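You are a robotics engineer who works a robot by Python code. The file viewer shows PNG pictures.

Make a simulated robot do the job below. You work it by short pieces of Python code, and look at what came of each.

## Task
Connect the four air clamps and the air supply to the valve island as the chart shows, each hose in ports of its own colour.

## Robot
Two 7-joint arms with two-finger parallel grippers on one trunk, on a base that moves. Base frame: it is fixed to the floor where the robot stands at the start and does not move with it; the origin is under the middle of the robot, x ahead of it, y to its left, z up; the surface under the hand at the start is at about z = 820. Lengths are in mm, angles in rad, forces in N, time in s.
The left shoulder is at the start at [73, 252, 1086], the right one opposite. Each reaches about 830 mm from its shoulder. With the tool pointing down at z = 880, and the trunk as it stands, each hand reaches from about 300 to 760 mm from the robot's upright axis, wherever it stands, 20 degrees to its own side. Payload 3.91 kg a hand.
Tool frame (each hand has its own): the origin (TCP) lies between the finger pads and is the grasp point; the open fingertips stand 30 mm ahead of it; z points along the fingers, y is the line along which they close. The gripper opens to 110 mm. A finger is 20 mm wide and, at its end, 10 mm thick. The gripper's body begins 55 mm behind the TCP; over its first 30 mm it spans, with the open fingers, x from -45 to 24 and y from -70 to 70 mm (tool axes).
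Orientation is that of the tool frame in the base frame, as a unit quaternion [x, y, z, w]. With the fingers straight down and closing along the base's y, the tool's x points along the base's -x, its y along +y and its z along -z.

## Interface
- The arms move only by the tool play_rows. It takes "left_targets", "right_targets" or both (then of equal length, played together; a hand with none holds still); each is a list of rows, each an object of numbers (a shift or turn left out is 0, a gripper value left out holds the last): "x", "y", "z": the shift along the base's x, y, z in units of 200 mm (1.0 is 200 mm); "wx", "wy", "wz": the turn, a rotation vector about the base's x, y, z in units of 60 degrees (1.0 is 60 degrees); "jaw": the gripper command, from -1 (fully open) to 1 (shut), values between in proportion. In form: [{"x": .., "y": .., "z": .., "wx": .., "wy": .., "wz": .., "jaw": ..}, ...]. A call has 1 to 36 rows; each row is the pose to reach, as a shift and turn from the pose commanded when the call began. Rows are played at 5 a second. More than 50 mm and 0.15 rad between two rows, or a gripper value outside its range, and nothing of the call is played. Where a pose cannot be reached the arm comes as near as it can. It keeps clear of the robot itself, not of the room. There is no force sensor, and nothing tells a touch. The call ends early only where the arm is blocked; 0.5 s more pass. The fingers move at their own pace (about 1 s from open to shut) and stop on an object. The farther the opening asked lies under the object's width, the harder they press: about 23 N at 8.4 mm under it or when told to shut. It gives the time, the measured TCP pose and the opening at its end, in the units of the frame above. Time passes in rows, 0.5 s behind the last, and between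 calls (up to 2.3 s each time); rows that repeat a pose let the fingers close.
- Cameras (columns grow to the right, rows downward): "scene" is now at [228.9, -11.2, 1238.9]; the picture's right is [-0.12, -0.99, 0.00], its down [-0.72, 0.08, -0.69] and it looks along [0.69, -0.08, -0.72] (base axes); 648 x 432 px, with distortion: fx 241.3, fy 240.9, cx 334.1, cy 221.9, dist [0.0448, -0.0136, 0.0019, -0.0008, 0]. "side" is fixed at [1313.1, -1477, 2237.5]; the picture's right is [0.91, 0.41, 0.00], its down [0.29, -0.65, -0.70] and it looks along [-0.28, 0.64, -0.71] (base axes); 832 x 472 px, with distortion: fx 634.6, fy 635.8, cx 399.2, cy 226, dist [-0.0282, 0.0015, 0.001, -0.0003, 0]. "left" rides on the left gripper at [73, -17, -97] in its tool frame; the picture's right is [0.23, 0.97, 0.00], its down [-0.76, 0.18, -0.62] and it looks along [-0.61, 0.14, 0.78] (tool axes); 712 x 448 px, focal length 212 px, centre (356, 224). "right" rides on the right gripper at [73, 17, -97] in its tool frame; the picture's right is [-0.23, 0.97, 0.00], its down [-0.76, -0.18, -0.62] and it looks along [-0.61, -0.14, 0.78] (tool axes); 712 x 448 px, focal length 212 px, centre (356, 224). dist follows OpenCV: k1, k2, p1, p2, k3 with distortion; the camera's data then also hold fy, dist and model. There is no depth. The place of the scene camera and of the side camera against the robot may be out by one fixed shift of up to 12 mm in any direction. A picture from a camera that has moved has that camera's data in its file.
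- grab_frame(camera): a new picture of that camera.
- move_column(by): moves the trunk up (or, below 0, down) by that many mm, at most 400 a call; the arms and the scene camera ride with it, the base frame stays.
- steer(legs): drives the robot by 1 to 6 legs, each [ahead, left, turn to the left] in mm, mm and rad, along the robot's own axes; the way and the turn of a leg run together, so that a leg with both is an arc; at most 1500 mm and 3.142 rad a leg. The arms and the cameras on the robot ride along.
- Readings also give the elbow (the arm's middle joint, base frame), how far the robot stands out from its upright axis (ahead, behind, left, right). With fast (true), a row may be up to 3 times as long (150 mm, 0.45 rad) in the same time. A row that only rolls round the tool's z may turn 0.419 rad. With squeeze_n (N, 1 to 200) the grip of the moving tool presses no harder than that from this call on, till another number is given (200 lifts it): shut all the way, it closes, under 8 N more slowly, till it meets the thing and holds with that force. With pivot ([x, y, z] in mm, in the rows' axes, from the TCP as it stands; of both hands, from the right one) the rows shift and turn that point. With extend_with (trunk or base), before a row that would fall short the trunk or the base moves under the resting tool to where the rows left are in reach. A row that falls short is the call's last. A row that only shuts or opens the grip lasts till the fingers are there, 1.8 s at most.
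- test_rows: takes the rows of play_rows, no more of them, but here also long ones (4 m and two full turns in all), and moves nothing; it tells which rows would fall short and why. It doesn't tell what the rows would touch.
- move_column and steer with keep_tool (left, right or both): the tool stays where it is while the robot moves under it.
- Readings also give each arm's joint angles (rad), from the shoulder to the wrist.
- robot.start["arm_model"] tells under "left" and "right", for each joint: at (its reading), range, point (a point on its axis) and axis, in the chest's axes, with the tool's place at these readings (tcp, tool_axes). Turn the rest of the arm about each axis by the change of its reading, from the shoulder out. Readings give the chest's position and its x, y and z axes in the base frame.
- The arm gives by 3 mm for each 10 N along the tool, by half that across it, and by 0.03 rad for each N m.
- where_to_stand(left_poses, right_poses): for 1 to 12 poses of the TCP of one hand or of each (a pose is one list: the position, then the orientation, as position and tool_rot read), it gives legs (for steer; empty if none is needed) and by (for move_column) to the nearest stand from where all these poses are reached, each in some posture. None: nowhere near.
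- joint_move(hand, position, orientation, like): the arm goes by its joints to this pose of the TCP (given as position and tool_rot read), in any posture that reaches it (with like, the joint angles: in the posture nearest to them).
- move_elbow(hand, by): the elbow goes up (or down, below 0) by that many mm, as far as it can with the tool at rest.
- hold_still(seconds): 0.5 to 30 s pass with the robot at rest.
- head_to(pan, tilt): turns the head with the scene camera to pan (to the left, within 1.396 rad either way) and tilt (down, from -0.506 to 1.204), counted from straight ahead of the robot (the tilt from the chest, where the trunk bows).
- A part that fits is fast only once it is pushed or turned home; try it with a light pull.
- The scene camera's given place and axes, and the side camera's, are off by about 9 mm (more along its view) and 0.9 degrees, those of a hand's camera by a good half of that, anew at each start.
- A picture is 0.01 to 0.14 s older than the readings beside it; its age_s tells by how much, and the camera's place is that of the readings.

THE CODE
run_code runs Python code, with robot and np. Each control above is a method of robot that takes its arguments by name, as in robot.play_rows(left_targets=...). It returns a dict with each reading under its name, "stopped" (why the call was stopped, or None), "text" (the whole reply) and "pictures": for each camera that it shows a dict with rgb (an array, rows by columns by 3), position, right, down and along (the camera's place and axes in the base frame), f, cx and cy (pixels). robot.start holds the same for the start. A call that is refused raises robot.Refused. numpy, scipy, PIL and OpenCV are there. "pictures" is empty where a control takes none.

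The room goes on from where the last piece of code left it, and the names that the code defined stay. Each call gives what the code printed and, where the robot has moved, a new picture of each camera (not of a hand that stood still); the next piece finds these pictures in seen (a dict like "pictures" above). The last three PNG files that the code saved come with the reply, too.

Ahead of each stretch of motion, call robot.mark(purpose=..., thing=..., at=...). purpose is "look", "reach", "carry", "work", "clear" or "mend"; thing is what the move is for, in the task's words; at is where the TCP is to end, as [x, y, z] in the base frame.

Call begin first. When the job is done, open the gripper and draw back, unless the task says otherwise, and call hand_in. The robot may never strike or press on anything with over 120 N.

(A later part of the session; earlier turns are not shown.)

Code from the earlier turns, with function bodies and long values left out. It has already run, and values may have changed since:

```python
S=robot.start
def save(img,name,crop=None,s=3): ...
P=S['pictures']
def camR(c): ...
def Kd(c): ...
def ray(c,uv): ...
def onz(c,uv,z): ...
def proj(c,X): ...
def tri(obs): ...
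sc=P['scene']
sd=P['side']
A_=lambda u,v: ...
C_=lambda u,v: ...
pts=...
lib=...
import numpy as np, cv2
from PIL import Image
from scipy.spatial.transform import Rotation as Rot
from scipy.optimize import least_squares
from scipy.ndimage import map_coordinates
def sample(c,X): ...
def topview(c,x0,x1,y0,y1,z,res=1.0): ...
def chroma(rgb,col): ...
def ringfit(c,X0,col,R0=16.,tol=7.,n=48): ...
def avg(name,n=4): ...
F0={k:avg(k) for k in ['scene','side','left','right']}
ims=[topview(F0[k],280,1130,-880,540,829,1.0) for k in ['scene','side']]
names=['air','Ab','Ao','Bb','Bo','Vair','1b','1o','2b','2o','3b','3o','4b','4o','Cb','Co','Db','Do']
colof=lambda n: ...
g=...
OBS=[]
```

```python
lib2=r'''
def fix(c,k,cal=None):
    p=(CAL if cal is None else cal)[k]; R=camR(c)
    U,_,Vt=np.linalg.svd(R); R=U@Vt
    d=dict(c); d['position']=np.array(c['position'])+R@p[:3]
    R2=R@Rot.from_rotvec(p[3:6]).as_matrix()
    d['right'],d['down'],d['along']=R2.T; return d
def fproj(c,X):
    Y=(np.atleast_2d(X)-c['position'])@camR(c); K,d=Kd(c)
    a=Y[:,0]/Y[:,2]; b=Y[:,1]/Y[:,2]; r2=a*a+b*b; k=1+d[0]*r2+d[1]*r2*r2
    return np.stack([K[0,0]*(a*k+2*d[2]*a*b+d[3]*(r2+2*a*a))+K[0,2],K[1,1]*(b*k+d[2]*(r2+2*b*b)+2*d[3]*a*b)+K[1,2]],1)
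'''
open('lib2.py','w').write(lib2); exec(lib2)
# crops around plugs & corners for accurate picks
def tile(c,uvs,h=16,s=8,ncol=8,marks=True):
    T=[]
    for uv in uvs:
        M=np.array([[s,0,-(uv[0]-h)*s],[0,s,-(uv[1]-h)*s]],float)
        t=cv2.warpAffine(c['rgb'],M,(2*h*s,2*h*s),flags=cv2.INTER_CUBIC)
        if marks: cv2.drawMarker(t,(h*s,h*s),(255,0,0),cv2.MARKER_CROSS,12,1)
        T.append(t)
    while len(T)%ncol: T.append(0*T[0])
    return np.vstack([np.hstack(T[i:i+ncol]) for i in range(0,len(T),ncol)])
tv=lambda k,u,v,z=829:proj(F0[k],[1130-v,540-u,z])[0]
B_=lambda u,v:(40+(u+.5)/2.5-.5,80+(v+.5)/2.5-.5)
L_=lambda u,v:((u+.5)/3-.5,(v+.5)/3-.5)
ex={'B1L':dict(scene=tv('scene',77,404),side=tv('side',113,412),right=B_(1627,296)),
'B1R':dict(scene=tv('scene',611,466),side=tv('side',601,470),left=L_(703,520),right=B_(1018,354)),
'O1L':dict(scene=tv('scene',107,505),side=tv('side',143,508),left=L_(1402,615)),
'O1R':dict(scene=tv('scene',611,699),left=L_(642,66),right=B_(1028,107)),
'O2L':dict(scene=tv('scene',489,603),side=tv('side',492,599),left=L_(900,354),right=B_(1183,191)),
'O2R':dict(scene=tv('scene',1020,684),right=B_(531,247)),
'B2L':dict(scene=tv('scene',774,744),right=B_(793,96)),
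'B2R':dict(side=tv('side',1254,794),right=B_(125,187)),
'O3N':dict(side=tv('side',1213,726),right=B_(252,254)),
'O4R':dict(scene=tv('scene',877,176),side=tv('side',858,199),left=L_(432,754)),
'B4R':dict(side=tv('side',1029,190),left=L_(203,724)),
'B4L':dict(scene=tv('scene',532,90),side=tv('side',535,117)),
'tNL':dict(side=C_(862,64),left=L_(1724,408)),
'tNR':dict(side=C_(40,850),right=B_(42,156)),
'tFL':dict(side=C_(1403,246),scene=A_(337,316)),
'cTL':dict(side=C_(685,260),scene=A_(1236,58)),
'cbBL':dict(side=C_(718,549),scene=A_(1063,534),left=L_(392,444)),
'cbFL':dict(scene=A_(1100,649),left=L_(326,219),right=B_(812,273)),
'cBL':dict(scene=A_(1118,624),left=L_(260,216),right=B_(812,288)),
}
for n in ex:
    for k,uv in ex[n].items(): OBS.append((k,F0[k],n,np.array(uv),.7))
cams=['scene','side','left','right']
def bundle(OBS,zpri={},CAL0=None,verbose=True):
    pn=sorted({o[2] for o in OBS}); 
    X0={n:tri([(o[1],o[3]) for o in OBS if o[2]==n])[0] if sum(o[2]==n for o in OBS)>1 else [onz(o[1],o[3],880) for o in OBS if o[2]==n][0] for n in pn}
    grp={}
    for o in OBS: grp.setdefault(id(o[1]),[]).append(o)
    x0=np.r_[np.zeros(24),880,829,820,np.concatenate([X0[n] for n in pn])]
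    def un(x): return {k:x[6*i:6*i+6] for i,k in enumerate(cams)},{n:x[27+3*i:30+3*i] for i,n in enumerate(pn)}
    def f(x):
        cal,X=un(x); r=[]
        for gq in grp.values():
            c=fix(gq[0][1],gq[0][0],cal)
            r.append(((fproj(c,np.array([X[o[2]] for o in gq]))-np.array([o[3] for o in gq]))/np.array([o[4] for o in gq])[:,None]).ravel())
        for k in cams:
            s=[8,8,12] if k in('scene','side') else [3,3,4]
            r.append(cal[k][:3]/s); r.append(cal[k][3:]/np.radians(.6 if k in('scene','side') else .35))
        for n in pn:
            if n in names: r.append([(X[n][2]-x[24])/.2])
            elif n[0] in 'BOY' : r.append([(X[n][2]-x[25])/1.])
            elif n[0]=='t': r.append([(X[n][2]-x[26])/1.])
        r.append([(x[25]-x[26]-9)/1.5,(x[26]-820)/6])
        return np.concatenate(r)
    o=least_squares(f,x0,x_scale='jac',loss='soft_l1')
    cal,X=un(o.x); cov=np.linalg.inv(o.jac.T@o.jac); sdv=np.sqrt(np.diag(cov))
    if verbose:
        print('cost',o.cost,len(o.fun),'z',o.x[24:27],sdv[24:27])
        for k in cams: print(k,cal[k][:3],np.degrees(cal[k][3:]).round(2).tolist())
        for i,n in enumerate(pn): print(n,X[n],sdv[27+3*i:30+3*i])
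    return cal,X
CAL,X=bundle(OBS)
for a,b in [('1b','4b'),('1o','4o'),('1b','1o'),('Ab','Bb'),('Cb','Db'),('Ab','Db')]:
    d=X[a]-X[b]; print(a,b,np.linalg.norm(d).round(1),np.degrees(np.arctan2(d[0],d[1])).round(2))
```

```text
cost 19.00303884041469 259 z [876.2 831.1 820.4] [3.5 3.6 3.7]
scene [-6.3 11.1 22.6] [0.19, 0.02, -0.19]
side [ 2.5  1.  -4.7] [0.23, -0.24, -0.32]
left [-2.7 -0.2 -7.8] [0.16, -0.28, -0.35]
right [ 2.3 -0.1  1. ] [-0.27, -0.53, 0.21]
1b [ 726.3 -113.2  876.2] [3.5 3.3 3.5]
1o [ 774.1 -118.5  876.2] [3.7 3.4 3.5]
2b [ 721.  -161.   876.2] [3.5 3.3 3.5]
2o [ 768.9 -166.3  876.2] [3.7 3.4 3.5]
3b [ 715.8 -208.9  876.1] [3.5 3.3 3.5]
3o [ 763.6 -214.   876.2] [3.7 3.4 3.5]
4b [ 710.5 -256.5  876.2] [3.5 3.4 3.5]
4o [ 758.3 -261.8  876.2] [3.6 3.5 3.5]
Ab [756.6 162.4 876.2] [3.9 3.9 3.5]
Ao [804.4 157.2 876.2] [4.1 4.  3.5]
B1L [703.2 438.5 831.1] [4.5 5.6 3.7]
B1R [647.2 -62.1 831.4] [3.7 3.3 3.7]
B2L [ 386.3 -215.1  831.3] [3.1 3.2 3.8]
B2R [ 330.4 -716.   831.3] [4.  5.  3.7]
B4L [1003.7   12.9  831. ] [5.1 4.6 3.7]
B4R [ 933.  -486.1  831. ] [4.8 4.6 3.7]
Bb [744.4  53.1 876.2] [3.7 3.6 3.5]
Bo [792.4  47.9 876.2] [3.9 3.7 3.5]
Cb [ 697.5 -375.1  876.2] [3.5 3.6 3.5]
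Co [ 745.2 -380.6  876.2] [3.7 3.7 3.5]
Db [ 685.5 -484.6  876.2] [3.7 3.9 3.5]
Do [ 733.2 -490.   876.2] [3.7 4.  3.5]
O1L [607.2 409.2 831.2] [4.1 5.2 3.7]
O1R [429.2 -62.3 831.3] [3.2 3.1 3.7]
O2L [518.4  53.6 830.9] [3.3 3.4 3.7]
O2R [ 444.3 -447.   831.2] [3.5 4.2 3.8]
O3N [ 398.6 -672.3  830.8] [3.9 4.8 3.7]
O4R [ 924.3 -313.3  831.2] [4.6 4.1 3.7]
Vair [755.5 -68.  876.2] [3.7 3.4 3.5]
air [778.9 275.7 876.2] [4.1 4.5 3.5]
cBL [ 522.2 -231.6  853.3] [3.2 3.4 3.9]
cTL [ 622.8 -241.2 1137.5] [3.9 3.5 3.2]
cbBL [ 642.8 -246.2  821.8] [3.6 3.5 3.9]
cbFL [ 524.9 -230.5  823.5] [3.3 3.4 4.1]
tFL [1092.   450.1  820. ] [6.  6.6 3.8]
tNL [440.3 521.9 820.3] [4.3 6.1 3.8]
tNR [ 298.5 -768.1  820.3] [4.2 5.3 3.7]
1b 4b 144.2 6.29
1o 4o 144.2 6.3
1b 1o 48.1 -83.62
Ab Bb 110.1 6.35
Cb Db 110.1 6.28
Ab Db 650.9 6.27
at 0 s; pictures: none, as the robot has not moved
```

```python
def toolpose(r,h): return np.array(r[h+'_position'],float),Rot.from_quat(r[h+'_tool_rot']).as_matrix()
def zoom(c,uv,h=(60,45),s=8,lines=[],pts=[]):
    M=np.array([[s,0,-(uv[0]-h[0])*s],[0,s,-(uv[1]-h[1])*s]],float)
    t=cv2.warpAffine(c['rgb'],M,(int(2*h[0]*s),int(2*h[1]*s)),flags=cv2.INTER_CUBIC)
    f=lambda X:(fproj(c,np.array(X,float))@M[:,:2].T+M[:,2])
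    for l in lines: cv2.polylines(t,[np.round(f(l)).astype(np.int32)],False,(255,0,0),1,cv2.LINE_AA)
    for p in pts: cv2.drawMarker(t,tuple(np.round(f([p])[0]).astype(int).tolist()),(255,0,255),cv2.MARKER_CROSS,10,1)
    return t
T=[]
for h in['left','right']:
    p,R=toolpose(S,h); c=fix(F0[h],h); row=[]
    for sy in(-1,1):
        l=[p+R@np.array(q) for q in[(10,55*sy,-40),(10,55*sy,30),(-10,55*sy,30),(-10,55*sy,-40)]]
        l2=[p+R@np.array(q) for q in[(10,55*sy,30),(10,65*sy,30),(10,65*sy,0)]]
        t=zoom(c,fproj(c,p+R@[0,55*sy,0])[0],(60,55),6,[l,l2],[p+R@[0,55*sy,0]])
        row.append((255*(t/255.)**.6).astype(np.uint8))
    T.append(np.hstack(row))
Image.fromarray(np.vstack(T)).save('a.png')
# plugs
def plugview(c,Xc,res=.125,w=50,hh=20,ang=0):
    t=np.array([np.sin(ang),np.cos(ang),0]); n=np.array([np.cos(ang),-np.sin(ang),0])
    o=np.array(c['position'])-Xc; o-=t*(o@t); o/=np.linalg.norm(o); e=np.cross(t,o); e*=np.sign(e@n)
    a=np.arange(w,-w,-res); b=np.arange(hh,-hh,-res)
    G=Xc+b[:,None,None]*e+a[None,:,None]*t
    uv=fproj(c,G.reshape(-1,3)).reshape(G.shape[:2]+(2,)).astype(np.float32)
    im=cv2.remap(c['rgb'],uv[...,0],uv[...,1],cv2.INTER_CUBIC)
    for k in range(-w,w+1,10): cv2.line(im,(int((w-k)/res),0),(int((w-k)/res),12 if k else 30),(255,255,255),1)
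    for k in range(-hh,hh+1,5): cv2.line(im,(0,int((hh-k)/res)),(12 if k else 30,int((hh-k)/res)),(255,255,255),1)
    return im
ims=[plugview(fix(F0[k],k),X[n],ang=np.radians(a)) for k,n,a in[('scene','B2L',5),('right','B2L',5),('scene','O2L',7),('left','O2L',7),('scene','O1R',22),('right','O1R',22)]]
Image.fromarray(np.vstack([np.hstack(ims[i:i+2]) for i in(0,2,4)])).save('b.png')
sc=fix(F0['scene'],'scene');sd=fix(F0['side'],'side');lc=fix(F0['left'],'left')
print('redA',*tri([(sc,A_(571,338)),(sd,C_(1111,294))]))
print('redB',*tri([(sc,A_(695,339)),(sd,C_(1060,358))]))
print('redC',*tri([(lc,L_(163,680)),(sd,C_(822,654))]))
print('knob',*tri([(sc,A_(410,343)),(sd,C_(1119,203))]))
print('sol4',*tri([(sc,A_(1055,358)),(sd,C_(889,609))]))
save(F0['side']['rgb'],'c.png',(140,0,440,280),4)
```

```text
redA [867.6 149.9 896.1] [1.9, 1.9]
redB [855.6  40.5 896.2] [2.2, 2.2]
redC [ 806.7 -383.2  895. ] [1.1, 1.1]
knob [833.3 268.8 914.2] [0.7, 0.7]
sol4 [ 828.5 -291.9  870. ] [0.5, 0.5]
at 0 s; pictures: a.png, b.png, c.png
```

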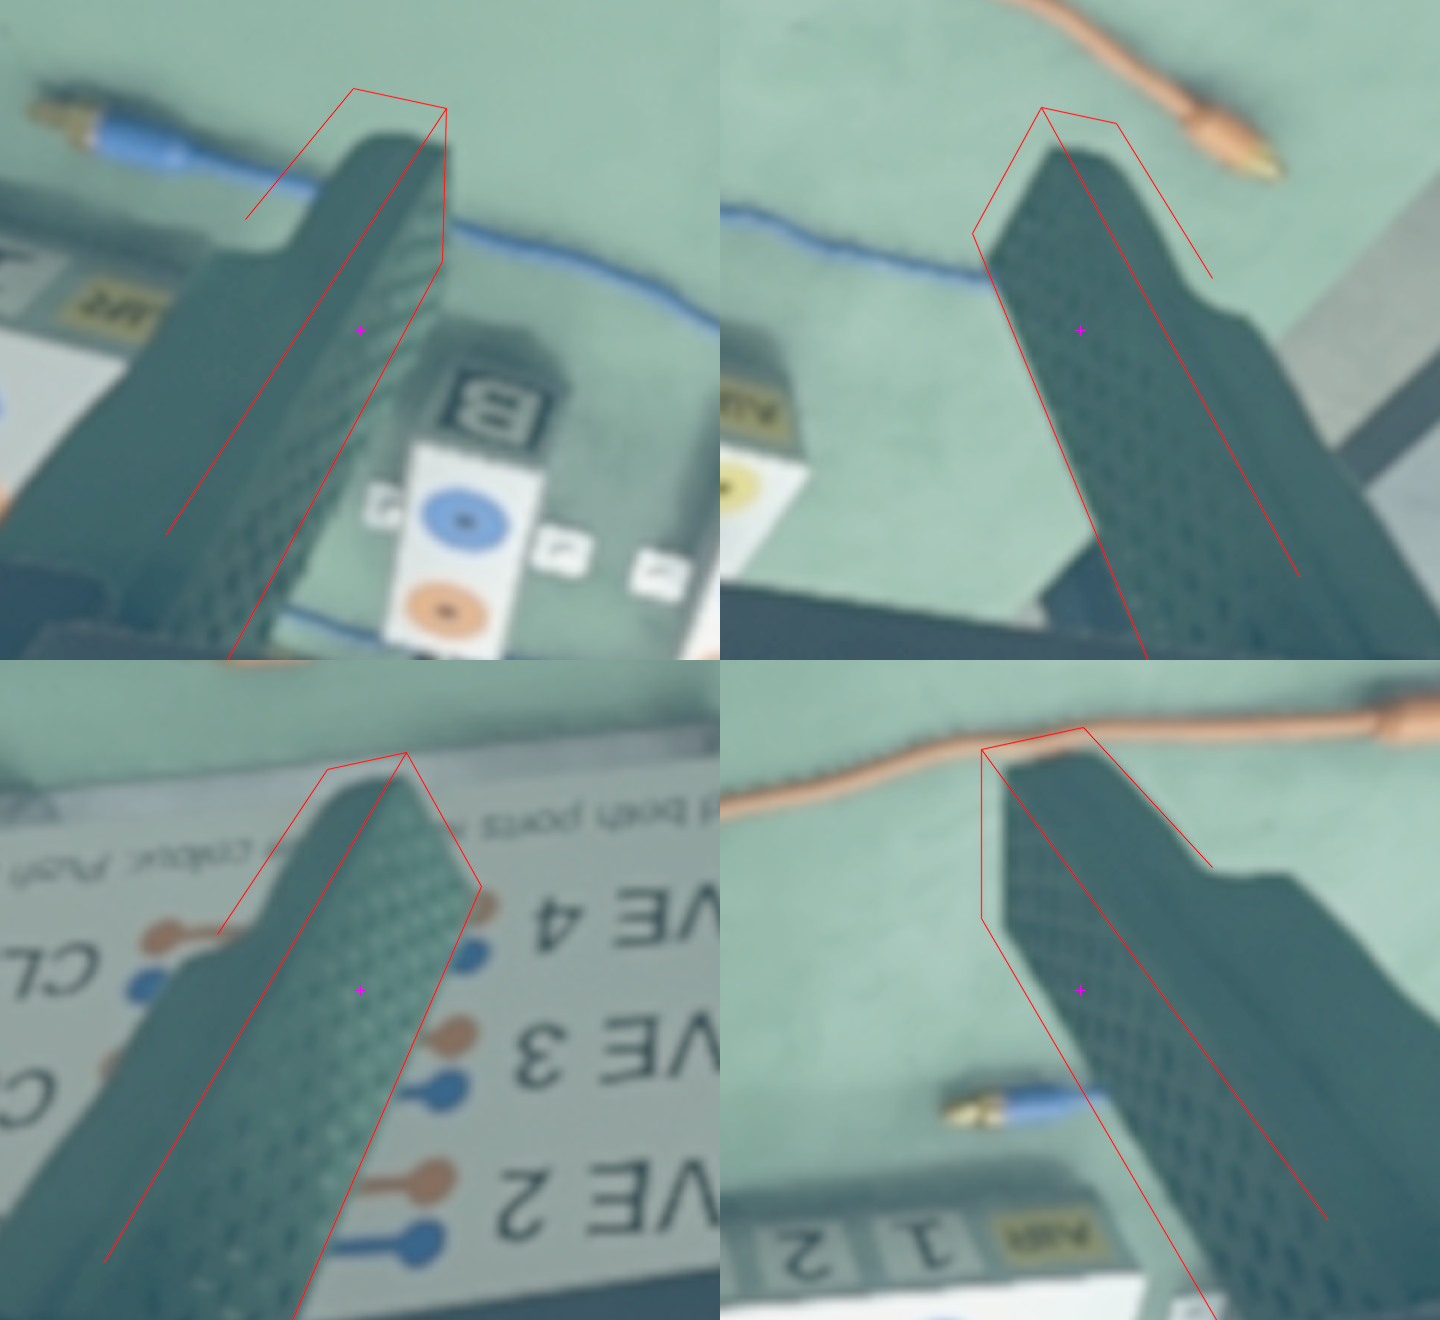

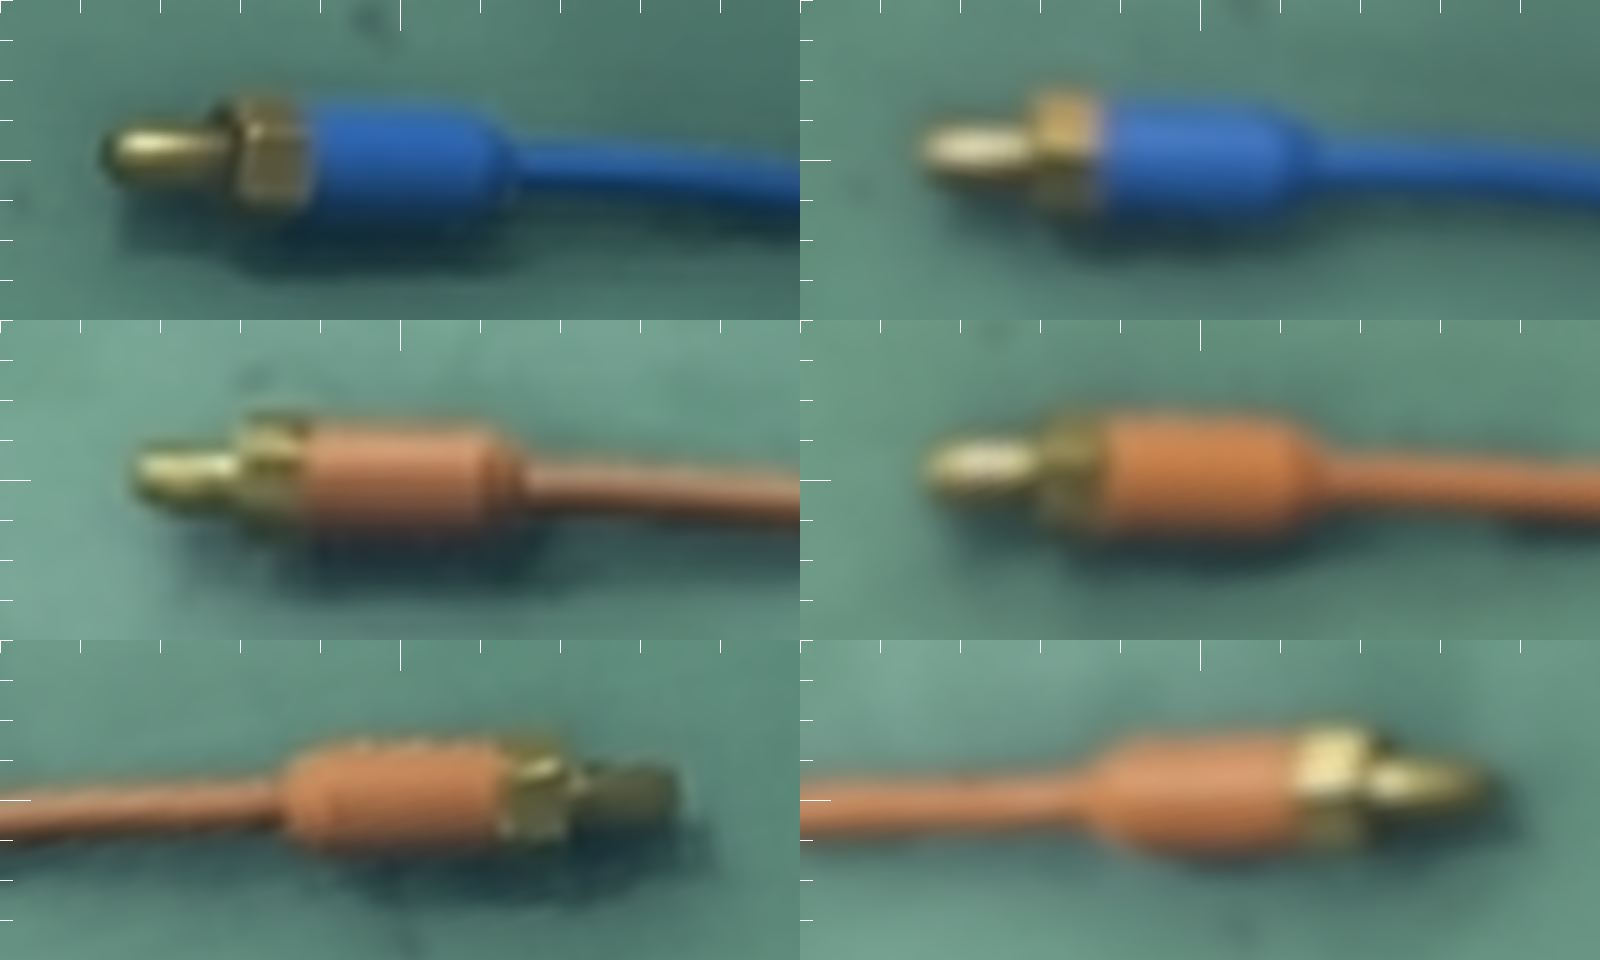

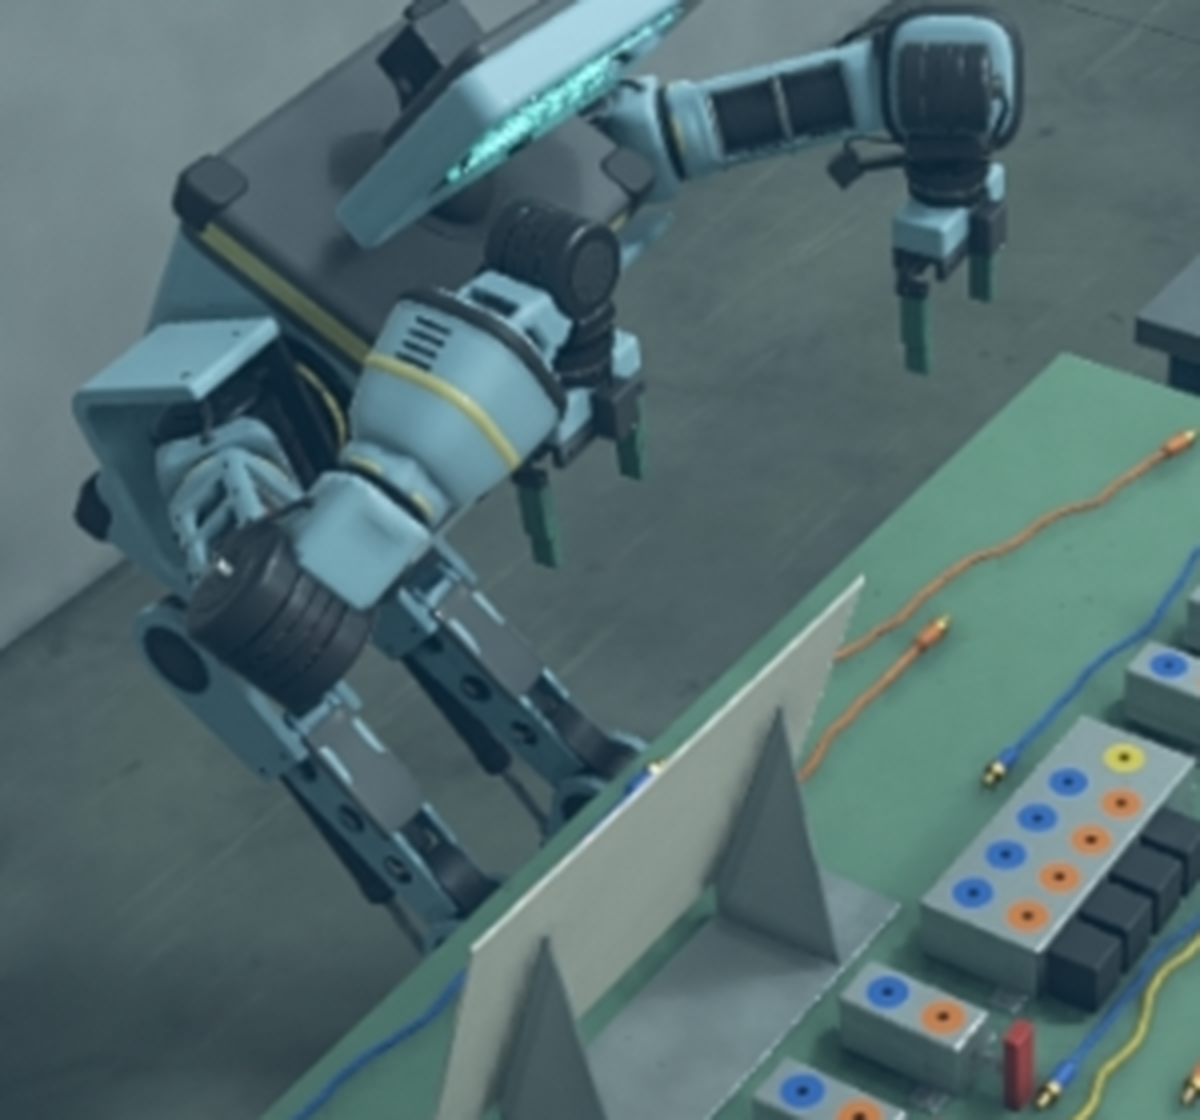

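```python
# finger-corner observations (tool frame points)
FOBS=[]
picks={('left',-1):[(450,148),None],('left',1):[(1052-720,148),(987-720,265)],('right',-1):[(410,778-660),(478,890-660)],('right',1):[(1004-720,768-660),(1004-720,928-660)]}
for (h,sy),pp in picks.items():
    p,R=toolpose(S,h); c=fix(F0[h],h); uv0=fproj(c,p+R@[0,55*sy,0])[0]
    for sx,q in zip((10,-10),pp):
        if q: FOBS.append((h,F0[h],p+R@[sx,55*sy,29.5],uv0+(np.array(q)-[360,330])/6,.8))
lib3=r'''
def bundle(OBS,FOBS=[],verbose=True,extra=None):
    pn=sorted({o[2] for o in OBS})
    X0={n:(X[n] if n in X else tri([(fix(o[1],o[0]),o[3]) for o in OBS if o[2]==n])[0]) for n in pn}
    grp={}
    for o in OBS: grp.setdefault(id(o[1]),[]).append(o)
    G=list(grp.values()); nG=len(G); N=27+3*len(pn)
    x0=np.r_[np.concatenate([CAL[k] for k in cams]),876,828,820,np.concatenate([X0[n] for n in pn]),np.zeros(6*nG)]
    def un(x): return {k:x[6*i:6*i+6] for i,k in enumerate(cams)},{n:x[27+3*i:30+3*i] for i,n in enumerate(pn)}
    def f(x):
        cal,Xp=un(x); r=[]
        for i,gq in enumerate(G):
            k=gq[0][0]; e=x[N+6*i:N+6*i+6]
            c=fix(gq[0][1],k,{k:cal[k]+e})
            r.append(((fproj(c,np.array([Xp[o[2]] for o in gq]))-np.array([o[3] for o in gq]))/np.array([o[4] for o in gq])[:,None]).ravel())
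            r.append(e/np.array([.3,.3,.3,.0012,.0012,.0012]))
        for h,c,Xw,uv,s in FOBS: r.append((fproj(fix(c,h,cal),Xw)[0]-uv)/s)
        for k in cams:
            s=[8,8,12] if k in('scene','side') else [3,3,4]
            r.append(cal[k][:3]/s); r.append(cal[k][3:]/np.radians(.6 if k in('scene','side') else .35))
        for n in pn:
            if n in names: r.append([(Xp[n][2]-x[24])/.2])
            elif n[0] in 'BOY' : r.append([(Xp[n][2]-x[25])/1.])
            elif n[0]=='t': r.append([(Xp[n][2]-x[26])/1.])
        r.append([(x[25]-x[26]-7.3)/.5,(x[26]-820)/6])
        return np.concatenate(r)
    o=least_squares(f,x0,x_scale='jac',loss='soft_l1',max_nfev=25)
    cal,Xp=un(o.x); sdv=np.sqrt(np.diag(np.linalg.inv(o.jac.T@o.jac)))
    print('cost',round(o.cost,1),len(o.fun),'z',o.x[24:27],sdv[24:27])
    for i,k in enumerate(cams): print(k,cal[k][:3],np.degrees(cal[k][3:]).round(2).tolist(),sdv[6*i:6*i+3])
    if verbose:
        for i,n in enumerate(pn):
            if verbose is True or n in verbose: print(n,Xp[n],sdv[27+3*i:30+3*i])
    return cal,Xp,o.x[24:27]
AM=robot.start['arm_model']
def fk(h,q,rd):
    m=AM[h]; R=np.eye(3); t=np.zeros(3); pts=[]; axs=[]
    for i in range(7):
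        a=np.array(m['axis'][i]); a=a/np.linalg.norm(a); p=np.array(m['point'][i])
        pts.append(R@p+t); axs.append(R@a)
        Ri=Rot.from_rotvec(a*(q[i]-m['at'][i])).as_matrix()
        t=t+R@(p-Ri@p); R=R@Ri
    C=np.array(rd['chest axes']).T; c0=np.array(rd['chest position'])
    return C@(R@np.array(m['tcp'])+t)+c0, C@R@np.array(m['tool_axes']).T, np.array(pts)@C.T+c0, np.array(axs)@C.T
def ik(h,p,R,q0,rd,w=.02):
    rg=np.array(AM[h]['range']); q0=np.clip(q0,rg[:,0]+.021,rg[:,1]-.021)
    def f(q):
        a,b,_,_=fk(h,q,rd); return np.r_[(a-p)/10,Rot.from_matrix(b@R.T).as_rotvec()*30,w*(q-q0)]
    o=least_squares(f,q0,bounds=(rg[:,0]+.02,rg[:,1]-.02),max_nfev=60)
    return o.x,float(np.linalg.norm(o.fun[:6]))
def toolR(t,n,th):
    t=np.array(t,float);n=np.array(n,float); t/=np.linalg.norm(t); n=n-t*(n@t); n/=np.linalg.norm(n); th=np.radians(th)
    z=np.cos(th)*t+np.sin(th)*n; x=-np.sin(th)*t+np.cos(th)*n
    return np.stack([x,np.cross(z,x),z],1)
DOWN=np.array([0,0,-1.]); UP=-DOWN
hd=lambda a:np.array([np.cos(np.radians(a)),np.sin(np.radians(a)),0])
def moved(rd,dx,dy,dth):
    x,y,th=rd['robot x, y, heading']; Rz=Rot.from_rotvec([0,0,dth]).as_matrix(); o=np.array([x,y,0])
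    return {'chest axes':(Rz@np.array(rd['chest axes']).T).T,'chest position':Rz@(np.array(rd['chest position'])-o)+o+[dx,dy,0],'robot x, y, heading':[x+dx,y+dy,th+dth]}
'''
open('lib3.py','w').write(lib3); exec(lib3)
CAL,X,ZZ=bundle(OBS,FOBS,verbose=['1b','4o','Bo','O2L','O2R','O1L','O1R'])
for h in('left','right'):
    a,b,pts,_=fk(h,S[h+'_joint angles'],S); print(a,S[h+'_position'],pts[3],S[h+'_elbow'])
np.set_printoptions(precision=2,suppress=True,linewidth=170)
rng=np.random.default_rng(0)
def sols(h,p,R,rd,n=14):
    rg=np.array(AM[h]['range']); out=[]
    for i in range(n):
        q0=np.array(S[h+'_joint angles']); q0[:4]+=rng.normal(0,.3,4)-[.5,0,0,0]; q0[4:]=rng.uniform(rg[4:,0],rg[4:,1])
        q,e=ik(h,p,R,q0,rd)
        if e<.05: out.append(q)
    return out
for h,n,t in[('left','O2L',hd(83)),('right','O1R',hd(-112))]:
    R=toolR(t,DOWN,65); p=X[n]-R[:,2]*25
    print(h,'pick')
    for q in sols(h,p,R,S,8): print('  ',q,fk(h,q,S)[2][3].round())
for h,n,a in[('left','Bo',-6),('right','4o',-41)]:
    R=toolR(DOWN,hd(a),65); p=X[n]+UP*20-R[:,2]*25
    print(h,'ins')
    for q in sols(h,p,R,S,8): print('  ',q,fk(h,q,S)[2][3].round())
```

```text
cost 28.9 297 z [873.3 828.2 820.5] [1.6 1.7 1.8]
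scene [-4.4 14.7 24.3] [0.21, -0.04, -0.25] [1.9 2.3 1.2]
side [3.2 2.5 0.8] [0.22, -0.32, -0.38] [6.6 5.2 7.7]
left [-3.9 -4.8 -6.5] [0.11, -0.22, -0.42] [0.5 0.7 0.9]
right [ 0.8 -1.5  3. ] [-0.1, -0.48, 0.1] [0.5 0.8 0.7]
1b [ 724.  -114.   873.3] [1.8 1.  1.6]
4o [ 756.2 -262.3  873.3] [2.  1.4 1.6]
Bo [789.7  46.9 873.3] [2.1 1.1 1.6]
O1L [604.3 407.2 828.3] [2.2 2.3 1.9]
O1R [427.5 -63.7 828.4] [1.2 1.  1.8]
O2L [516.3  52.2 828.1] [1.4 1.  1.8]
O2R [ 443.3 -447.9  828.2] [2.1 2.6 1.9]
[ 498.   149.  1104.5] [498.6, 149.3, 1105.4] [ 363.5  395.3 1165.2] [364.1, 396.5, 1166.2]
[ 375.  -213.7 1123.3] [376.1, -213.4, 1124.4] [ 305.4 -477.2 1169.3] [305.7, -477.3, 1170.0]
left pick
   [ 1.92  0.09 -1.51  1.42 -1.93  1.99 -0.41] [ 402.  253. 1025.]
   [ 2.18  0.06 -1.86  1.42 -1.6   1.71 -0.35] [ 406.  244. 1101.]
   [ 2.08  0.09 -1.72  1.42 -1.73  1.83 -0.36] [ 407.  250. 1071.]
   [ 2.32  0.01 -2.05  1.42 -1.43  1.55 -0.36] [ 401.  227. 1141.]
   [ 2.16  0.07 -1.83  1.42 -1.63  1.74 -0.35] [ 407.  246. 1094.]
   [ 2.26  0.03 -1.97  1.42 -1.5   1.62 -0.35] [ 404.  235. 1126.]
right pick
   [ 1.94  0.18 -1.56  1.65  1.53 -1.99 -2.83] [ 401. -282. 1029.]
   [ 2.28  0.11 -1.95  1.65  1.84 -1.62 -2.88] [ 404. -263. 1130.]
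   [ 2.16  0.15 -1.81  1.65 -1.41  1.75  0.29] [ 406. -275. 1095.]
   [ 2.25  0.13 -1.92  1.65  1.82 -1.65 -2.87] [ 405. -266. 1122.]
left ins
   [ 1.8   0.22 -1.36  1.19  0.24 -0.92 -1.95] [390. 297. 990.]
   [ 2.01  0.23 -1.74  1.19 -2.76  0.85  1.47] [ 402.  298. 1049.]
   [ 1.32 -0.29 -0.17  1.19  2.84  0.89  0.21] [318. 152. 881.]
   [ 1.32 -0.29 -0.17  1.19  2.84  0.89  0.21] [318. 152. 881.]
   [ 1.88  0.24 -1.51  1.19 -2.84  0.89  1.3 ] [ 395.  300. 1013.]
   [ 1.88  0.24 -1.51  1.19 -2.84  0.89  1.3 ] [ 395.  300. 1013.]
   [ 2.02  0.23 -1.76  1.19 -2.75  0.84  1.48] [ 402.  298. 1052.]
right ins
   [ 1.93  0.37 -1.58  1.22 -2.84  1.52  1.69] [ 388. -346. 1027.]
   [ 2.06  0.36 -1.82  1.22  0.47 -1.47 -1.33] [ 394. -342. 1063.]
   [ 1.38  0.03 -0.44  1.22  2.52  1.41  1.01] [ 340. -249.  885.]
   [ 2.37  0.17 -2.44  1.22  0.93 -1.22 -1.03] [ 399. -289. 1149.]
   [ 1.83  0.37 -1.41  1.22  0.18 -1.54 -1.55] [ 383. -344. 1002.]
at 0 s; pictures: none, as the robot has not moved
```

```python
lib4=r'''
def setframe():
    global TU,TV,TO,TA
    d=X['Ab']-X['Db']; TA=-np.degrees(np.arctan2(d[0],d[1])); TU=hd(TA); TV=hd(TA+90); TO=np.array([X['1b'][0],X['1b'][1],0])
def W(u,v,z): return TO+u*TU+v*TV+z*UP
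def UV(p): p=np.array(p); return np.array([(p-TO)@TU,(p-TO)@TV,p[2]])
GP=np.array([2.,0,26.3])
def chartpts():
    a,b=UV(X['cBL']),UV(X['cTL'])
    return np.array([W(a[0]+(b[0]-a[0])*s,v,a[2]+(b[2]-a[2])*s) for s in np.linspace(0,1,21) for v in np.arange(a[1],a[1]-420,-15)])
def segd(P,a,b):
    d=b-a; s=np.clip((P-a)@d/(d@d),0,1); return np.linalg.norm(P-a-s[:,None]*d,axis=1).min()
def boxd(P,p,R,lo,hi):
    Y=(P-p)@R; return np.linalg.norm(Y-np.clip(Y,lo,hi),axis=1).min()
def chartclear(h,q,rd):
    p,R,pts,_=fk(h,q,rd); C=chartpts()
    return dict(up=round(segd(C,pts[1],pts[3])-60),fore=round(segd(C,pts[3],pts[5])-70),wrist=round(segd(C,pts[5],p-R[:,2]*110)-55),body=round(boxd(C,p,R,[-45,-70,-105],[24,70,-55])),cam=round(np.linalg.norm(C-(p+R@[73,-17 if h=='left' else 17,-97]),axis=1).min()-25))
'''
open('lib4.py','w').write(lib4); exec(lib4); setframe()
print(TA,{n:UV(X[n]).round().tolist() for n in X})
qL=np.array([2.2,.1,-1.9,1.4,-1.6,1.7,-.35]); qR=np.array([2.2,.15,-1.9,1.6,-1.4,1.7,.3])
qLi=np.array([2.2,.2,-2.0,1.2,-2.5,.9,1.5]); qRi=np.array([2.2,.3,-2.0,1.2,-2.4,1.4,1.9])
for base in[(70,170,-.2),(60,200,-.25),(80,150,-.11)]:
    rd=moved(S,*base); print(base)
    for h,n,Xp,t in[('left','O2L',X['O2L'],hd(83)),('right','O2R',W(-235,-50,828),hd(-96)),('left','O1L',X['O1L'],hd(65)),('right','O1R',X['O1R'],hd(-112)),('left','B1L',X['B1L'],hd(80)),('right','B1R',X['B1R'],hd(-94))]:
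        R=toolR(t,DOWN,65); q,e=ik(h,Xp-R@GP,R,qL if h=='left' else qR,rd); print(' ',n,round(e,2),q,min(chartclear(h,q,rd).values()))
    for h,n,a in[('left','Bo',-10),('right','4o',-40),('left','Ao',-5),('right','2o',0),('left','Bb',-10),('right','4b',-45),('right','2b',-10)]:
        R=toolR(DOWN,hd(a+TA),65); q,e=ik(h,X[n]+UP*19-R@GP,R,qLi if h=='left' else qRi,rd); print(' ',n,round(e,2),q,chartclear(h,q,rd) if h=='right' else '')
```

```text
-6.178492873288221 {'1b': [0.0, 0.0, 873.0], '1o': [48.0, -0.0, 873.0], '2b': [0.0, -48.0, 873.0], '2o': [48.0, -48.0, 873.0], '3b': [0.0, -96.0, 873.0], '3o': [48.0, -96.0, 873.0], '4b': [-0.0, -144.0, 873.0], '4o': [48.0, -144.0, 873.0], 'Ab': [0.0, 277.0, 873.0], 'Ao': [48.0, 277.0, 873.0], 'B1L': [-83.0, 545.0, 828.0], 'B1R': [-84.0, 42.0, 829.0], 'B2L': [-326.0, -138.0, 828.0], 'B2R': [-327.0, -642.0, 829.0], 'B4L': [262.0, 155.0, 828.0], 'B4R': [246.0, -348.0, 828.0], 'Bb': [-0.0, 167.0, 873.0], 'Bo': [48.0, 167.0, 873.0], 'Cb': [0.0, -263.0, 873.0], 'Co': [48.0, -263.0, 873.0], 'Db': [0.0, -373.0, 873.0], 'Do': [48.0, -373.0, 873.0], 'O1L': [-175.0, 505.0, 828.0], 'O1R': [-300.0, 18.0, 828.0], 'O2L': [-224.0, 143.0, 828.0], 'O2R': [-243.0, -362.0, 828.0], 'O3N': [-264.0, -591.0, 828.0], 'O4R': [219.0, -177.0, 828.0], 'Vair': [24.0, 48.0, 873.0], 'air': [10.0, 391.0, 873.0], 'cBL': [-189.0, -140.0, 850.0], 'cTL': [-89.0, -138.0, 1134.0], 'cbBL': [-68.0, -141.0, 819.0], 'cbFL': [-187.0, -138.0, 821.0], 'tFL': [301.0, 597.0, 820.0], 'tNL': [-353.0, 596.0, 820.0], 'tNR': [-353.0, -696.0, 820.0]}
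(70, 170, -0.2)
  O2L 0.0 [ 2.07 -0.12 -1.71  1.32 -1.6   1.86 -0.05] 144
  O2R 0.0 [ 2.32  0.55 -2.02  1.95 -1.65  1.61 -0.3 ] 82
  O1L 0.0 [ 2.34  0.9  -2.06  2.04 -1.85  1.58 -0.66] 495
  O1R 0.0 [ 2.27  0.42 -1.93  2.02 -1.49  1.67  0.18] 132
  B1L 0.0 [ 2.29  0.78 -2.03  1.55 -1.74  1.55 -0.78] 526
  B1R 0.0 [ 2.22  0.08 -1.98  1.11 -1.57  1.6  -0.7 ] 105
  Bo 0.0 [ 2.16  0.22 -1.96  1.45 -2.74  1.03  1.75] 
  4o 0.0 [ 2.21  0.43 -2.08  1.34 -2.57  1.29  1.92] {'up': 157, 'fore': 11, 'wrist': 66, 'body': 64, 'cam': 83}
  Ao 0.0 [ 2.18  0.48 -1.98  1.66 -2.81  1.06  1.78] 
  2o 0.0 [ 2.23  0.6  -2.06  1.58 -2.84  0.76  1.74] {'up': 185, 'fore': 5, 'wrist': 37, 'body': 78, 'cam': 95}
  Bb 0.0 [ 2.17  0.26 -1.96  1.65 -2.78  1.18  1.82] 
  4b 0.0 [ 2.24  0.48 -2.09  1.52 -2.55  1.47  2.02] {'up': 167, 'fore': 30, 'wrist': 50, 'body': 31, 'cam': 48}
  2b 0.0 [ 2.41  0.51 -2.31  1.78 -2.79  1.03  2.05] {'up': 195, 'fore': 54, 'wrist': 62, 'body': 49, 'cam': 76}
(60, 200, -0.25)
  O2L 0.0 [ 2.13 -0.16 -1.81  1.2  -1.5   1.79 -0.09] 144
  O2R 0.0 [ 2.33  0.53 -2.03  1.86 -1.66  1.58 -0.41] 82
  O1L 0.0 [ 2.34  0.89 -2.05  2.02 -1.83  1.59 -0.62] 495
  O1R 0.0 [ 2.27  0.42 -1.94  1.96 -1.51  1.67  0.07] 147
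  B1L 0.0 [ 2.29  0.78 -2.03  1.54 -1.73  1.57 -0.74] 526
  B1R 0.0 [ 2.2   0.03 -1.99  0.98 -1.58  1.58 -0.82] 128
  Bo 0.0 [ 2.15  0.2  -1.96  1.38 -2.72  1.03  1.75] 
  4o 0.0 [ 2.19  0.36 -2.07  1.19 -2.55  1.18  1.85] {'up': 177, 'fore': 22, 'wrist': 66, 'body': 64, 'cam': 83}
  Ao 0.0 [ 2.18  0.46 -1.98  1.61 -2.78  1.07  1.79] 
  2o 0.0 [ 2.21  0.54 -2.06  1.44 -2.81  0.64  1.69] {'up': 207, 'fore': 11, 'wrist': 37, 'body': 78, 'cam': 95}
  Bb 0.0 [ 2.17  0.24 -1.96  1.59 -2.75  1.18  1.82] 
  4b 0.0 [ 2.22  0.43 -2.08  1.4  -2.56  1.37  1.96] {'up': 190, 'fore': 40, 'wrist': 50, 'body': 31, 'cam': 48}
  2b 0.0 [ 2.37  0.49 -2.28  1.67 -2.79  0.92  2.  ] {'up': 219, 'fore': 59, 'wrist': 62, 'body': 49, 'cam': 76}
(80, 150, -0.11)
  O2L 0.0 [ 2.15 -0.2  -1.81  1.33 -1.5   1.78 -0.08] 144
  O2R 0.0 [ 2.33  0.64 -2.03  2.07 -1.64  1.63 -0.18] 82
  O1L 0.0 [ 2.34  0.82 -2.05  2.   -1.85  1.55 -0.71] 495
  O1R 0.0 [ 2.27  0.48 -1.94  2.12 -1.46  1.66  0.31] 107
  B1L 0.0 [ 2.28  0.69 -2.02  1.5  -1.74  1.54 -0.82] 526
  B1R 0.0 [ 2.24  0.21 -1.98  1.29 -1.57  1.61 -0.56] 77
  Bo 0.0 [ 2.14  0.16 -1.93  1.44 -2.75  1.    1.72] 
  4o 0.0 [ 2.24  0.56 -2.1   1.52 -2.58  1.4   1.99] {'up': 133, 'fore': -1, 'wrist': 66, 'body': 64, 'cam': 83}
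  Ao 0.0 [ 2.25  0.37 -2.08  1.63 -2.78  0.99  1.85] 
  2o 0.45 [ 2.2   0.75 -1.99  1.73 -2.84  0.89  1.69] {'up': 159, 'fore': -2, 'wrist': 37, 'body': 78, 'cam': 96}
  Bb 0.0 [ 2.16  0.2  -1.95  1.64 -2.78  1.15  1.8 ] 
  4b 0.0 [ 2.26  0.6  -2.11  1.68 -2.56  1.58  2.08] {'up': 141, 'fore': 19, 'wrist': 50, 'body': 31, 'cam': 48}
  2b 0.0 [ 2.5   0.56 -2.42  1.91 -2.79  1.12  2.16] {'up': 170, 'fore': 49, 'wrist': 62, 'body': 49, 'cam': 76}
at 0 s; pictures: none, as the robot has not moved
```

```python
sd=fix(F0['side'],'side')
lines=[];pts_=[]
for h in('left','right'):
    p,R,pts,_=fk(h,S[h+'_joint angles'],S); lines.append(list(pts)+[p]); pts_+=list(pts)+[p]
    for a,rad in[(pts[3],60),(pts[4],60),((pts[4]+pts[5])/2,60),(pts[5],60)]:
        lines.append([a+rad*(np.cos(t)*sd['right']+np.sin(t)*sd['down']) for t in np.linspace(0,6.3,30)])
    lines.append([p+R@np.array(q) for q in[(-45,-70,-55),(24,-70,-55),(24,70,-55),(-45,70,-55),(-45,-70,-55)]])
t=zoom(sd,(290,100),(130,100),6,lines,pts_)
Image.fromarray((255*(t/255.)**.7).astype(np.uint8)).save('a.png')
```

```text
at 0 s; pictures: a.png
```

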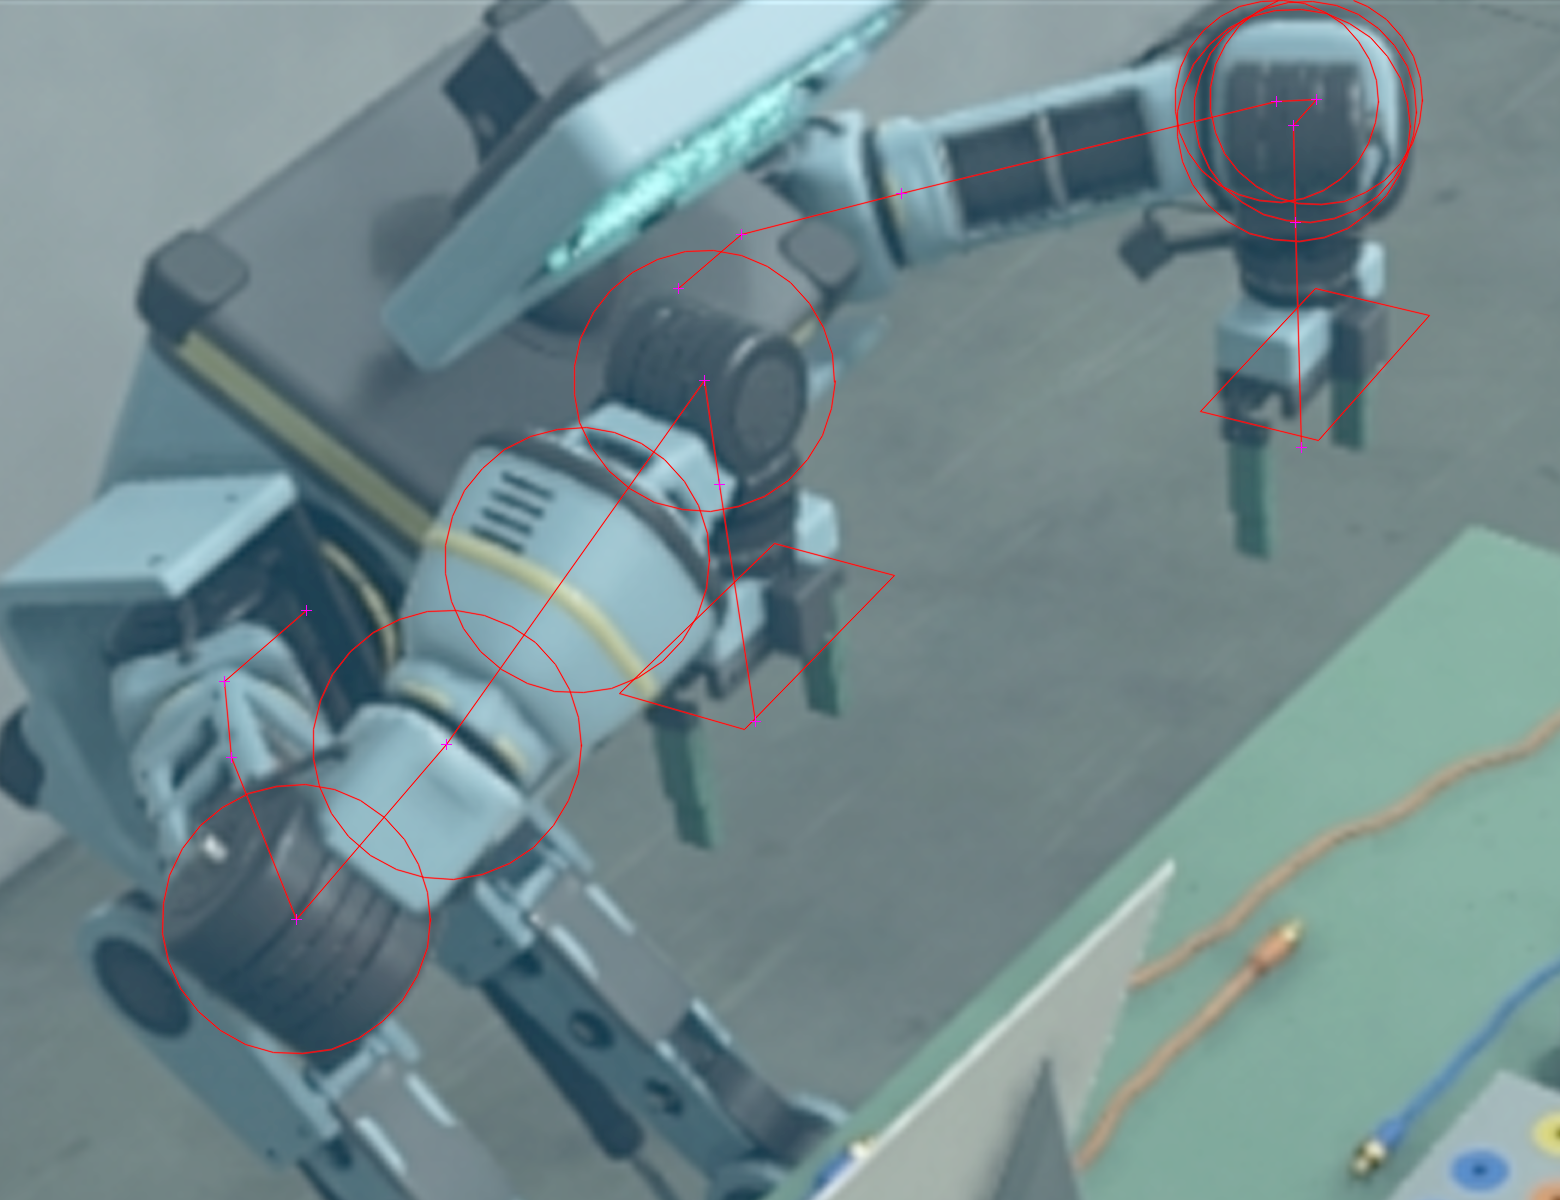

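```python
lib5=r'''
def chartclear(h,q,rd):
    p,R,pts,_=fk(h,q,rd); C=chartpts(); d=pts[5]-pts[3]; d/=np.linalg.norm(d)
    return dict(up=round(segd(C,pts[1],pts[3])-65),fore=round(segd(C,pts[3]+d*60,pts[5]-d*75)-80),wrist=round(segd(C,pts[5],p-R[:,2]*110)-50),body=round(boxd(C,p,R,[-45,-70,-105],[24,70,-55])),cam=round(np.linalg.norm(C-(p+R@[73,-17 if h=='left' else 17,-97]),axis=1).min()-25))
def jawof(g): return float(np.clip(1-2*g/110.,-1,1))
def rows_of(p0,R0,poses):
    out=[]
    for p,R,j in poses:
        d=(p-p0)/200; w=Rot.from_matrix(R@R0.T).as_rotvec()/np.radians(60)
        r=dict(x=float(d[0]),y=float(d[1]),z=float(d[2]),wx=float(w[0]),wy=float(w[1]),wz=float(w[2]))
        if j is not None: r['jaw']=float(j)
        out.append(r)
    return out
'''
open('lib5.py','w').write(lib5); exec(lib5)
for base in[(90,280,-.35),(80,240,-.3),(100,300,-.3)]:
    rd=moved(S,*base); print(base)
    for h,n,Xp,t in[('left','O2L',X['O2L'],hd(83)),('right','O2R',W(-235,-50,828),hd(-96)),('left','O1L',X['O1L'],hd(65)),('right','O1R',X['O1R'],hd(-112)),('left','B1L',X['B1L'],hd(80)),('right','B1R',X['B1R'],hd(-94))]:
        R=toolR(t,DOWN,65); q,e=ik(h,Xp-R@GP,R,qL if h=='left' else qR,rd); print(' ',n,round(e,2),q,min(chartclear(h,q,rd).values()))
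    for h,n,a in[('left','Bo',-25),('right','4o',-40),('left','Ao',-25),('right','2o',-20),('left','Bb',-25),('right','4b',-45),('right','2b',-20)]:
        R=toolR(DOWN,hd(a+TA),65); q,e=ik(h,X[n]+UP*19-R@GP,R,qLi if h=='left' else qRi,rd); print(' ',n,round(e,2),q,fk(h,q,rd)[2][3].round(),chartclear(h,q,rd) if h=='right' else '')
p0,R0=toolpose(S,'right'); R=toolR(hd(-112),DOWN,65)
print(robot.test_rows(right_targets=rows_of(p0,R0,[(X['O1R']-R@GP+UP*60,R,None)])))
```

```text
(90, 280, -0.35)
  O2L 0.0 [ 2.1  -0.3  -1.79  0.99 -1.48  1.82 -0.07] 145
  O2R 0.0 [ 2.36  0.61 -2.08  1.85 -1.72  1.53 -0.59] 82
  O1L 0.0 [ 2.32  0.82 -2.02  2.12 -1.76  1.65 -0.37] 505
  O1R 0.0 [ 2.31  0.54 -1.99  2.01 -1.59  1.65 -0.1 ] 147
  B1L 0.0 [ 2.29  0.8  -2.01  1.71 -1.7   1.63 -0.5 ] 546
  B1R 0.0 [ 2.22  0.1  -2.    1.06 -1.61  1.53 -0.9 ] 135
  Bo 0.0 [ 2.15  0.26 -1.95  1.45 -2.77  0.89  1.69] [ 574.  435. 1087.] 
  4o 0.0 [ 2.18  0.37 -2.09  1.12 -2.56  1.01  1.79] [ 339. -182. 1095.] {'up': 194, 'fore': 26, 'wrist': 71, 'body': 64, 'cam': 83}
  Ao 0.38 [ 2.08  0.61 -1.83  1.71 -2.84  0.87  1.56] [ 573.  548. 1069.] 
  2o 0.0 [ 2.29  0.37 -2.22  1.35 -2.67  0.83  1.89] [ 336. -182. 1125.] {'up': 206, 'fore': 62, 'wrist': 103, 'body': 91, 'cam': 114}
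  Bb 0.0 [ 2.18  0.28 -1.98  1.63 -2.8   1.03  1.79] [ 574.  440. 1098.] 
  4b 0.0 [ 2.22  0.46 -2.09  1.35 -2.59  1.21  1.9 ] [ 320. -204. 1105.] {'up': 211, 'fore': 42, 'wrist': 55, 'body': 31, 'cam': 48}
  2b 0.0 [ 2.41  0.42 -2.36  1.59 -2.72  0.92  2.06] [ 319. -195. 1158.] {'up': 231, 'fore': 81, 'wrist': 89, 'body': 67, 'cam': 89}
(80, 240, -0.3)
  O2L 0.0 [ 2.12 -0.23 -1.8   1.13 -1.48  1.8  -0.05] 145
  O2R 0.0 [ 2.34  0.58 -2.06  1.89 -1.7   1.56 -0.48] 82
  O1L 0.0 [ 2.33  0.86 -2.04  2.09 -1.8   1.63 -0.48] 505
  O1R 0.0 [ 2.29  0.49 -1.97  2.01 -1.55  1.66  0.  ] 147
  B1L 0.0 [ 2.29  0.8  -2.02  1.65 -1.72  1.61 -0.6 ] 546
  B1R 0.0 [ 2.22  0.08 -2.    1.07 -1.6   1.55 -0.83] 123
  Bo 0.0 [ 2.21  0.27 -2.05  1.47 -2.78  0.81  1.77] [ 555.  423. 1106.] 
  4o 0.0 [ 2.2   0.38 -2.09  1.19 -2.56  1.11  1.84] [ 349. -213. 1098.] {'up': 180, 'fore': 18, 'wrist': 71, 'body': 64, 'cam': 83}
  Ao 0.04 [ 1.77  0.65 -1.41  1.7  -2.84  0.87  1.19] [532. 549. 995.] 
  2o 0.0 [ 2.3   0.36 -2.23  1.4  -2.65  0.92  1.92] [ 350. -207. 1129.] {'up': 191, 'fore': 55, 'wrist': 103, 'body': 91, 'cam': 114}
  Bb 0.0 [ 2.26  0.29 -2.08  1.67 -2.81  0.95  1.86] [ 555.  430. 1119.] 
  4b 0.0 [ 2.22  0.46 -2.09  1.41 -2.58  1.31  1.94] [ 334. -233. 1106.] {'up': 196, 'fore': 35, 'wrist': 55, 'body': 31, 'cam': 48}
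  2b 0.0 [ 2.41  0.41 -2.34  1.64 -2.69  1.01  2.08] [ 334. -220. 1158.] {'up': 214, 'fore': 74, 'wrist': 89, 'body': 67, 'cam': 89}
(100, 300, -0.3)
  O2L 1.41 [ 1.97 -0.38 -1.57  0.91 -1.75  1.94 -0.11] 159
  O2R 0.0 [ 2.38  0.75 -2.11  1.93 -1.76  1.53 -0.59] 82
  O1L 0.0 [ 2.3   0.68 -1.99  2.06 -1.72  1.65 -0.34] 505
  O1R 0.0 [ 2.33  0.67 -2.02  2.1  -1.62  1.65 -0.09] 147
  B1L 0.0 [ 2.27  0.67 -1.99  1.66 -1.67  1.64 -0.48] 546
  B1R 0.0 [ 2.25  0.25 -2.02  1.21 -1.63  1.52 -0.85] 129
  Bo 0.0 [ 2.12  0.14 -1.92  1.34 -2.75  0.88  1.65] [ 567.  436. 1080.] 
  4o 0.0 [ 2.22  0.5  -2.13  1.23 -2.59  1.02  1.83] [ 344. -185. 1104.] {'up': 192, 'fore': 25, 'wrist': 71, 'body': 64, 'cam': 83}
  Ao 0.03 [ 2.23  0.42 -2.05  1.64 -2.84  0.84  1.77] [ 577.  534. 1108.] 
  2o 0.0 [ 2.37  0.46 -2.34  1.45 -2.7   0.82  1.99] [ 345. -176. 1144.] {'up': 206, 'fore': 63, 'wrist': 103, 'body': 91, 'cam': 114}
  Bb 0.0 [ 2.14  0.16 -1.93  1.53 -2.78  1.03  1.73] [ 569.  445. 1085.] 
  4b 0.0 [ 2.24  0.59 -2.11  1.44 -2.62  1.22  1.91] [ 323. -206. 1109.] {'up': 210, 'fore': 42, 'wrist': 55, 'body': 31, 'cam': 48}
  2b 0.0 [ 2.42  0.56 -2.36  1.68 -2.77  0.94  2.05] [ 320. -199. 1156.] {'up': 229, 'fore': 80, 'wrist': 89, 'body': 67, 'cam': 89}
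{'stopped': None, 'text': 'every row is in reach', 'every row is in reach': '', 'pictures': {}}
at 0 s; pictures: scene, side
```

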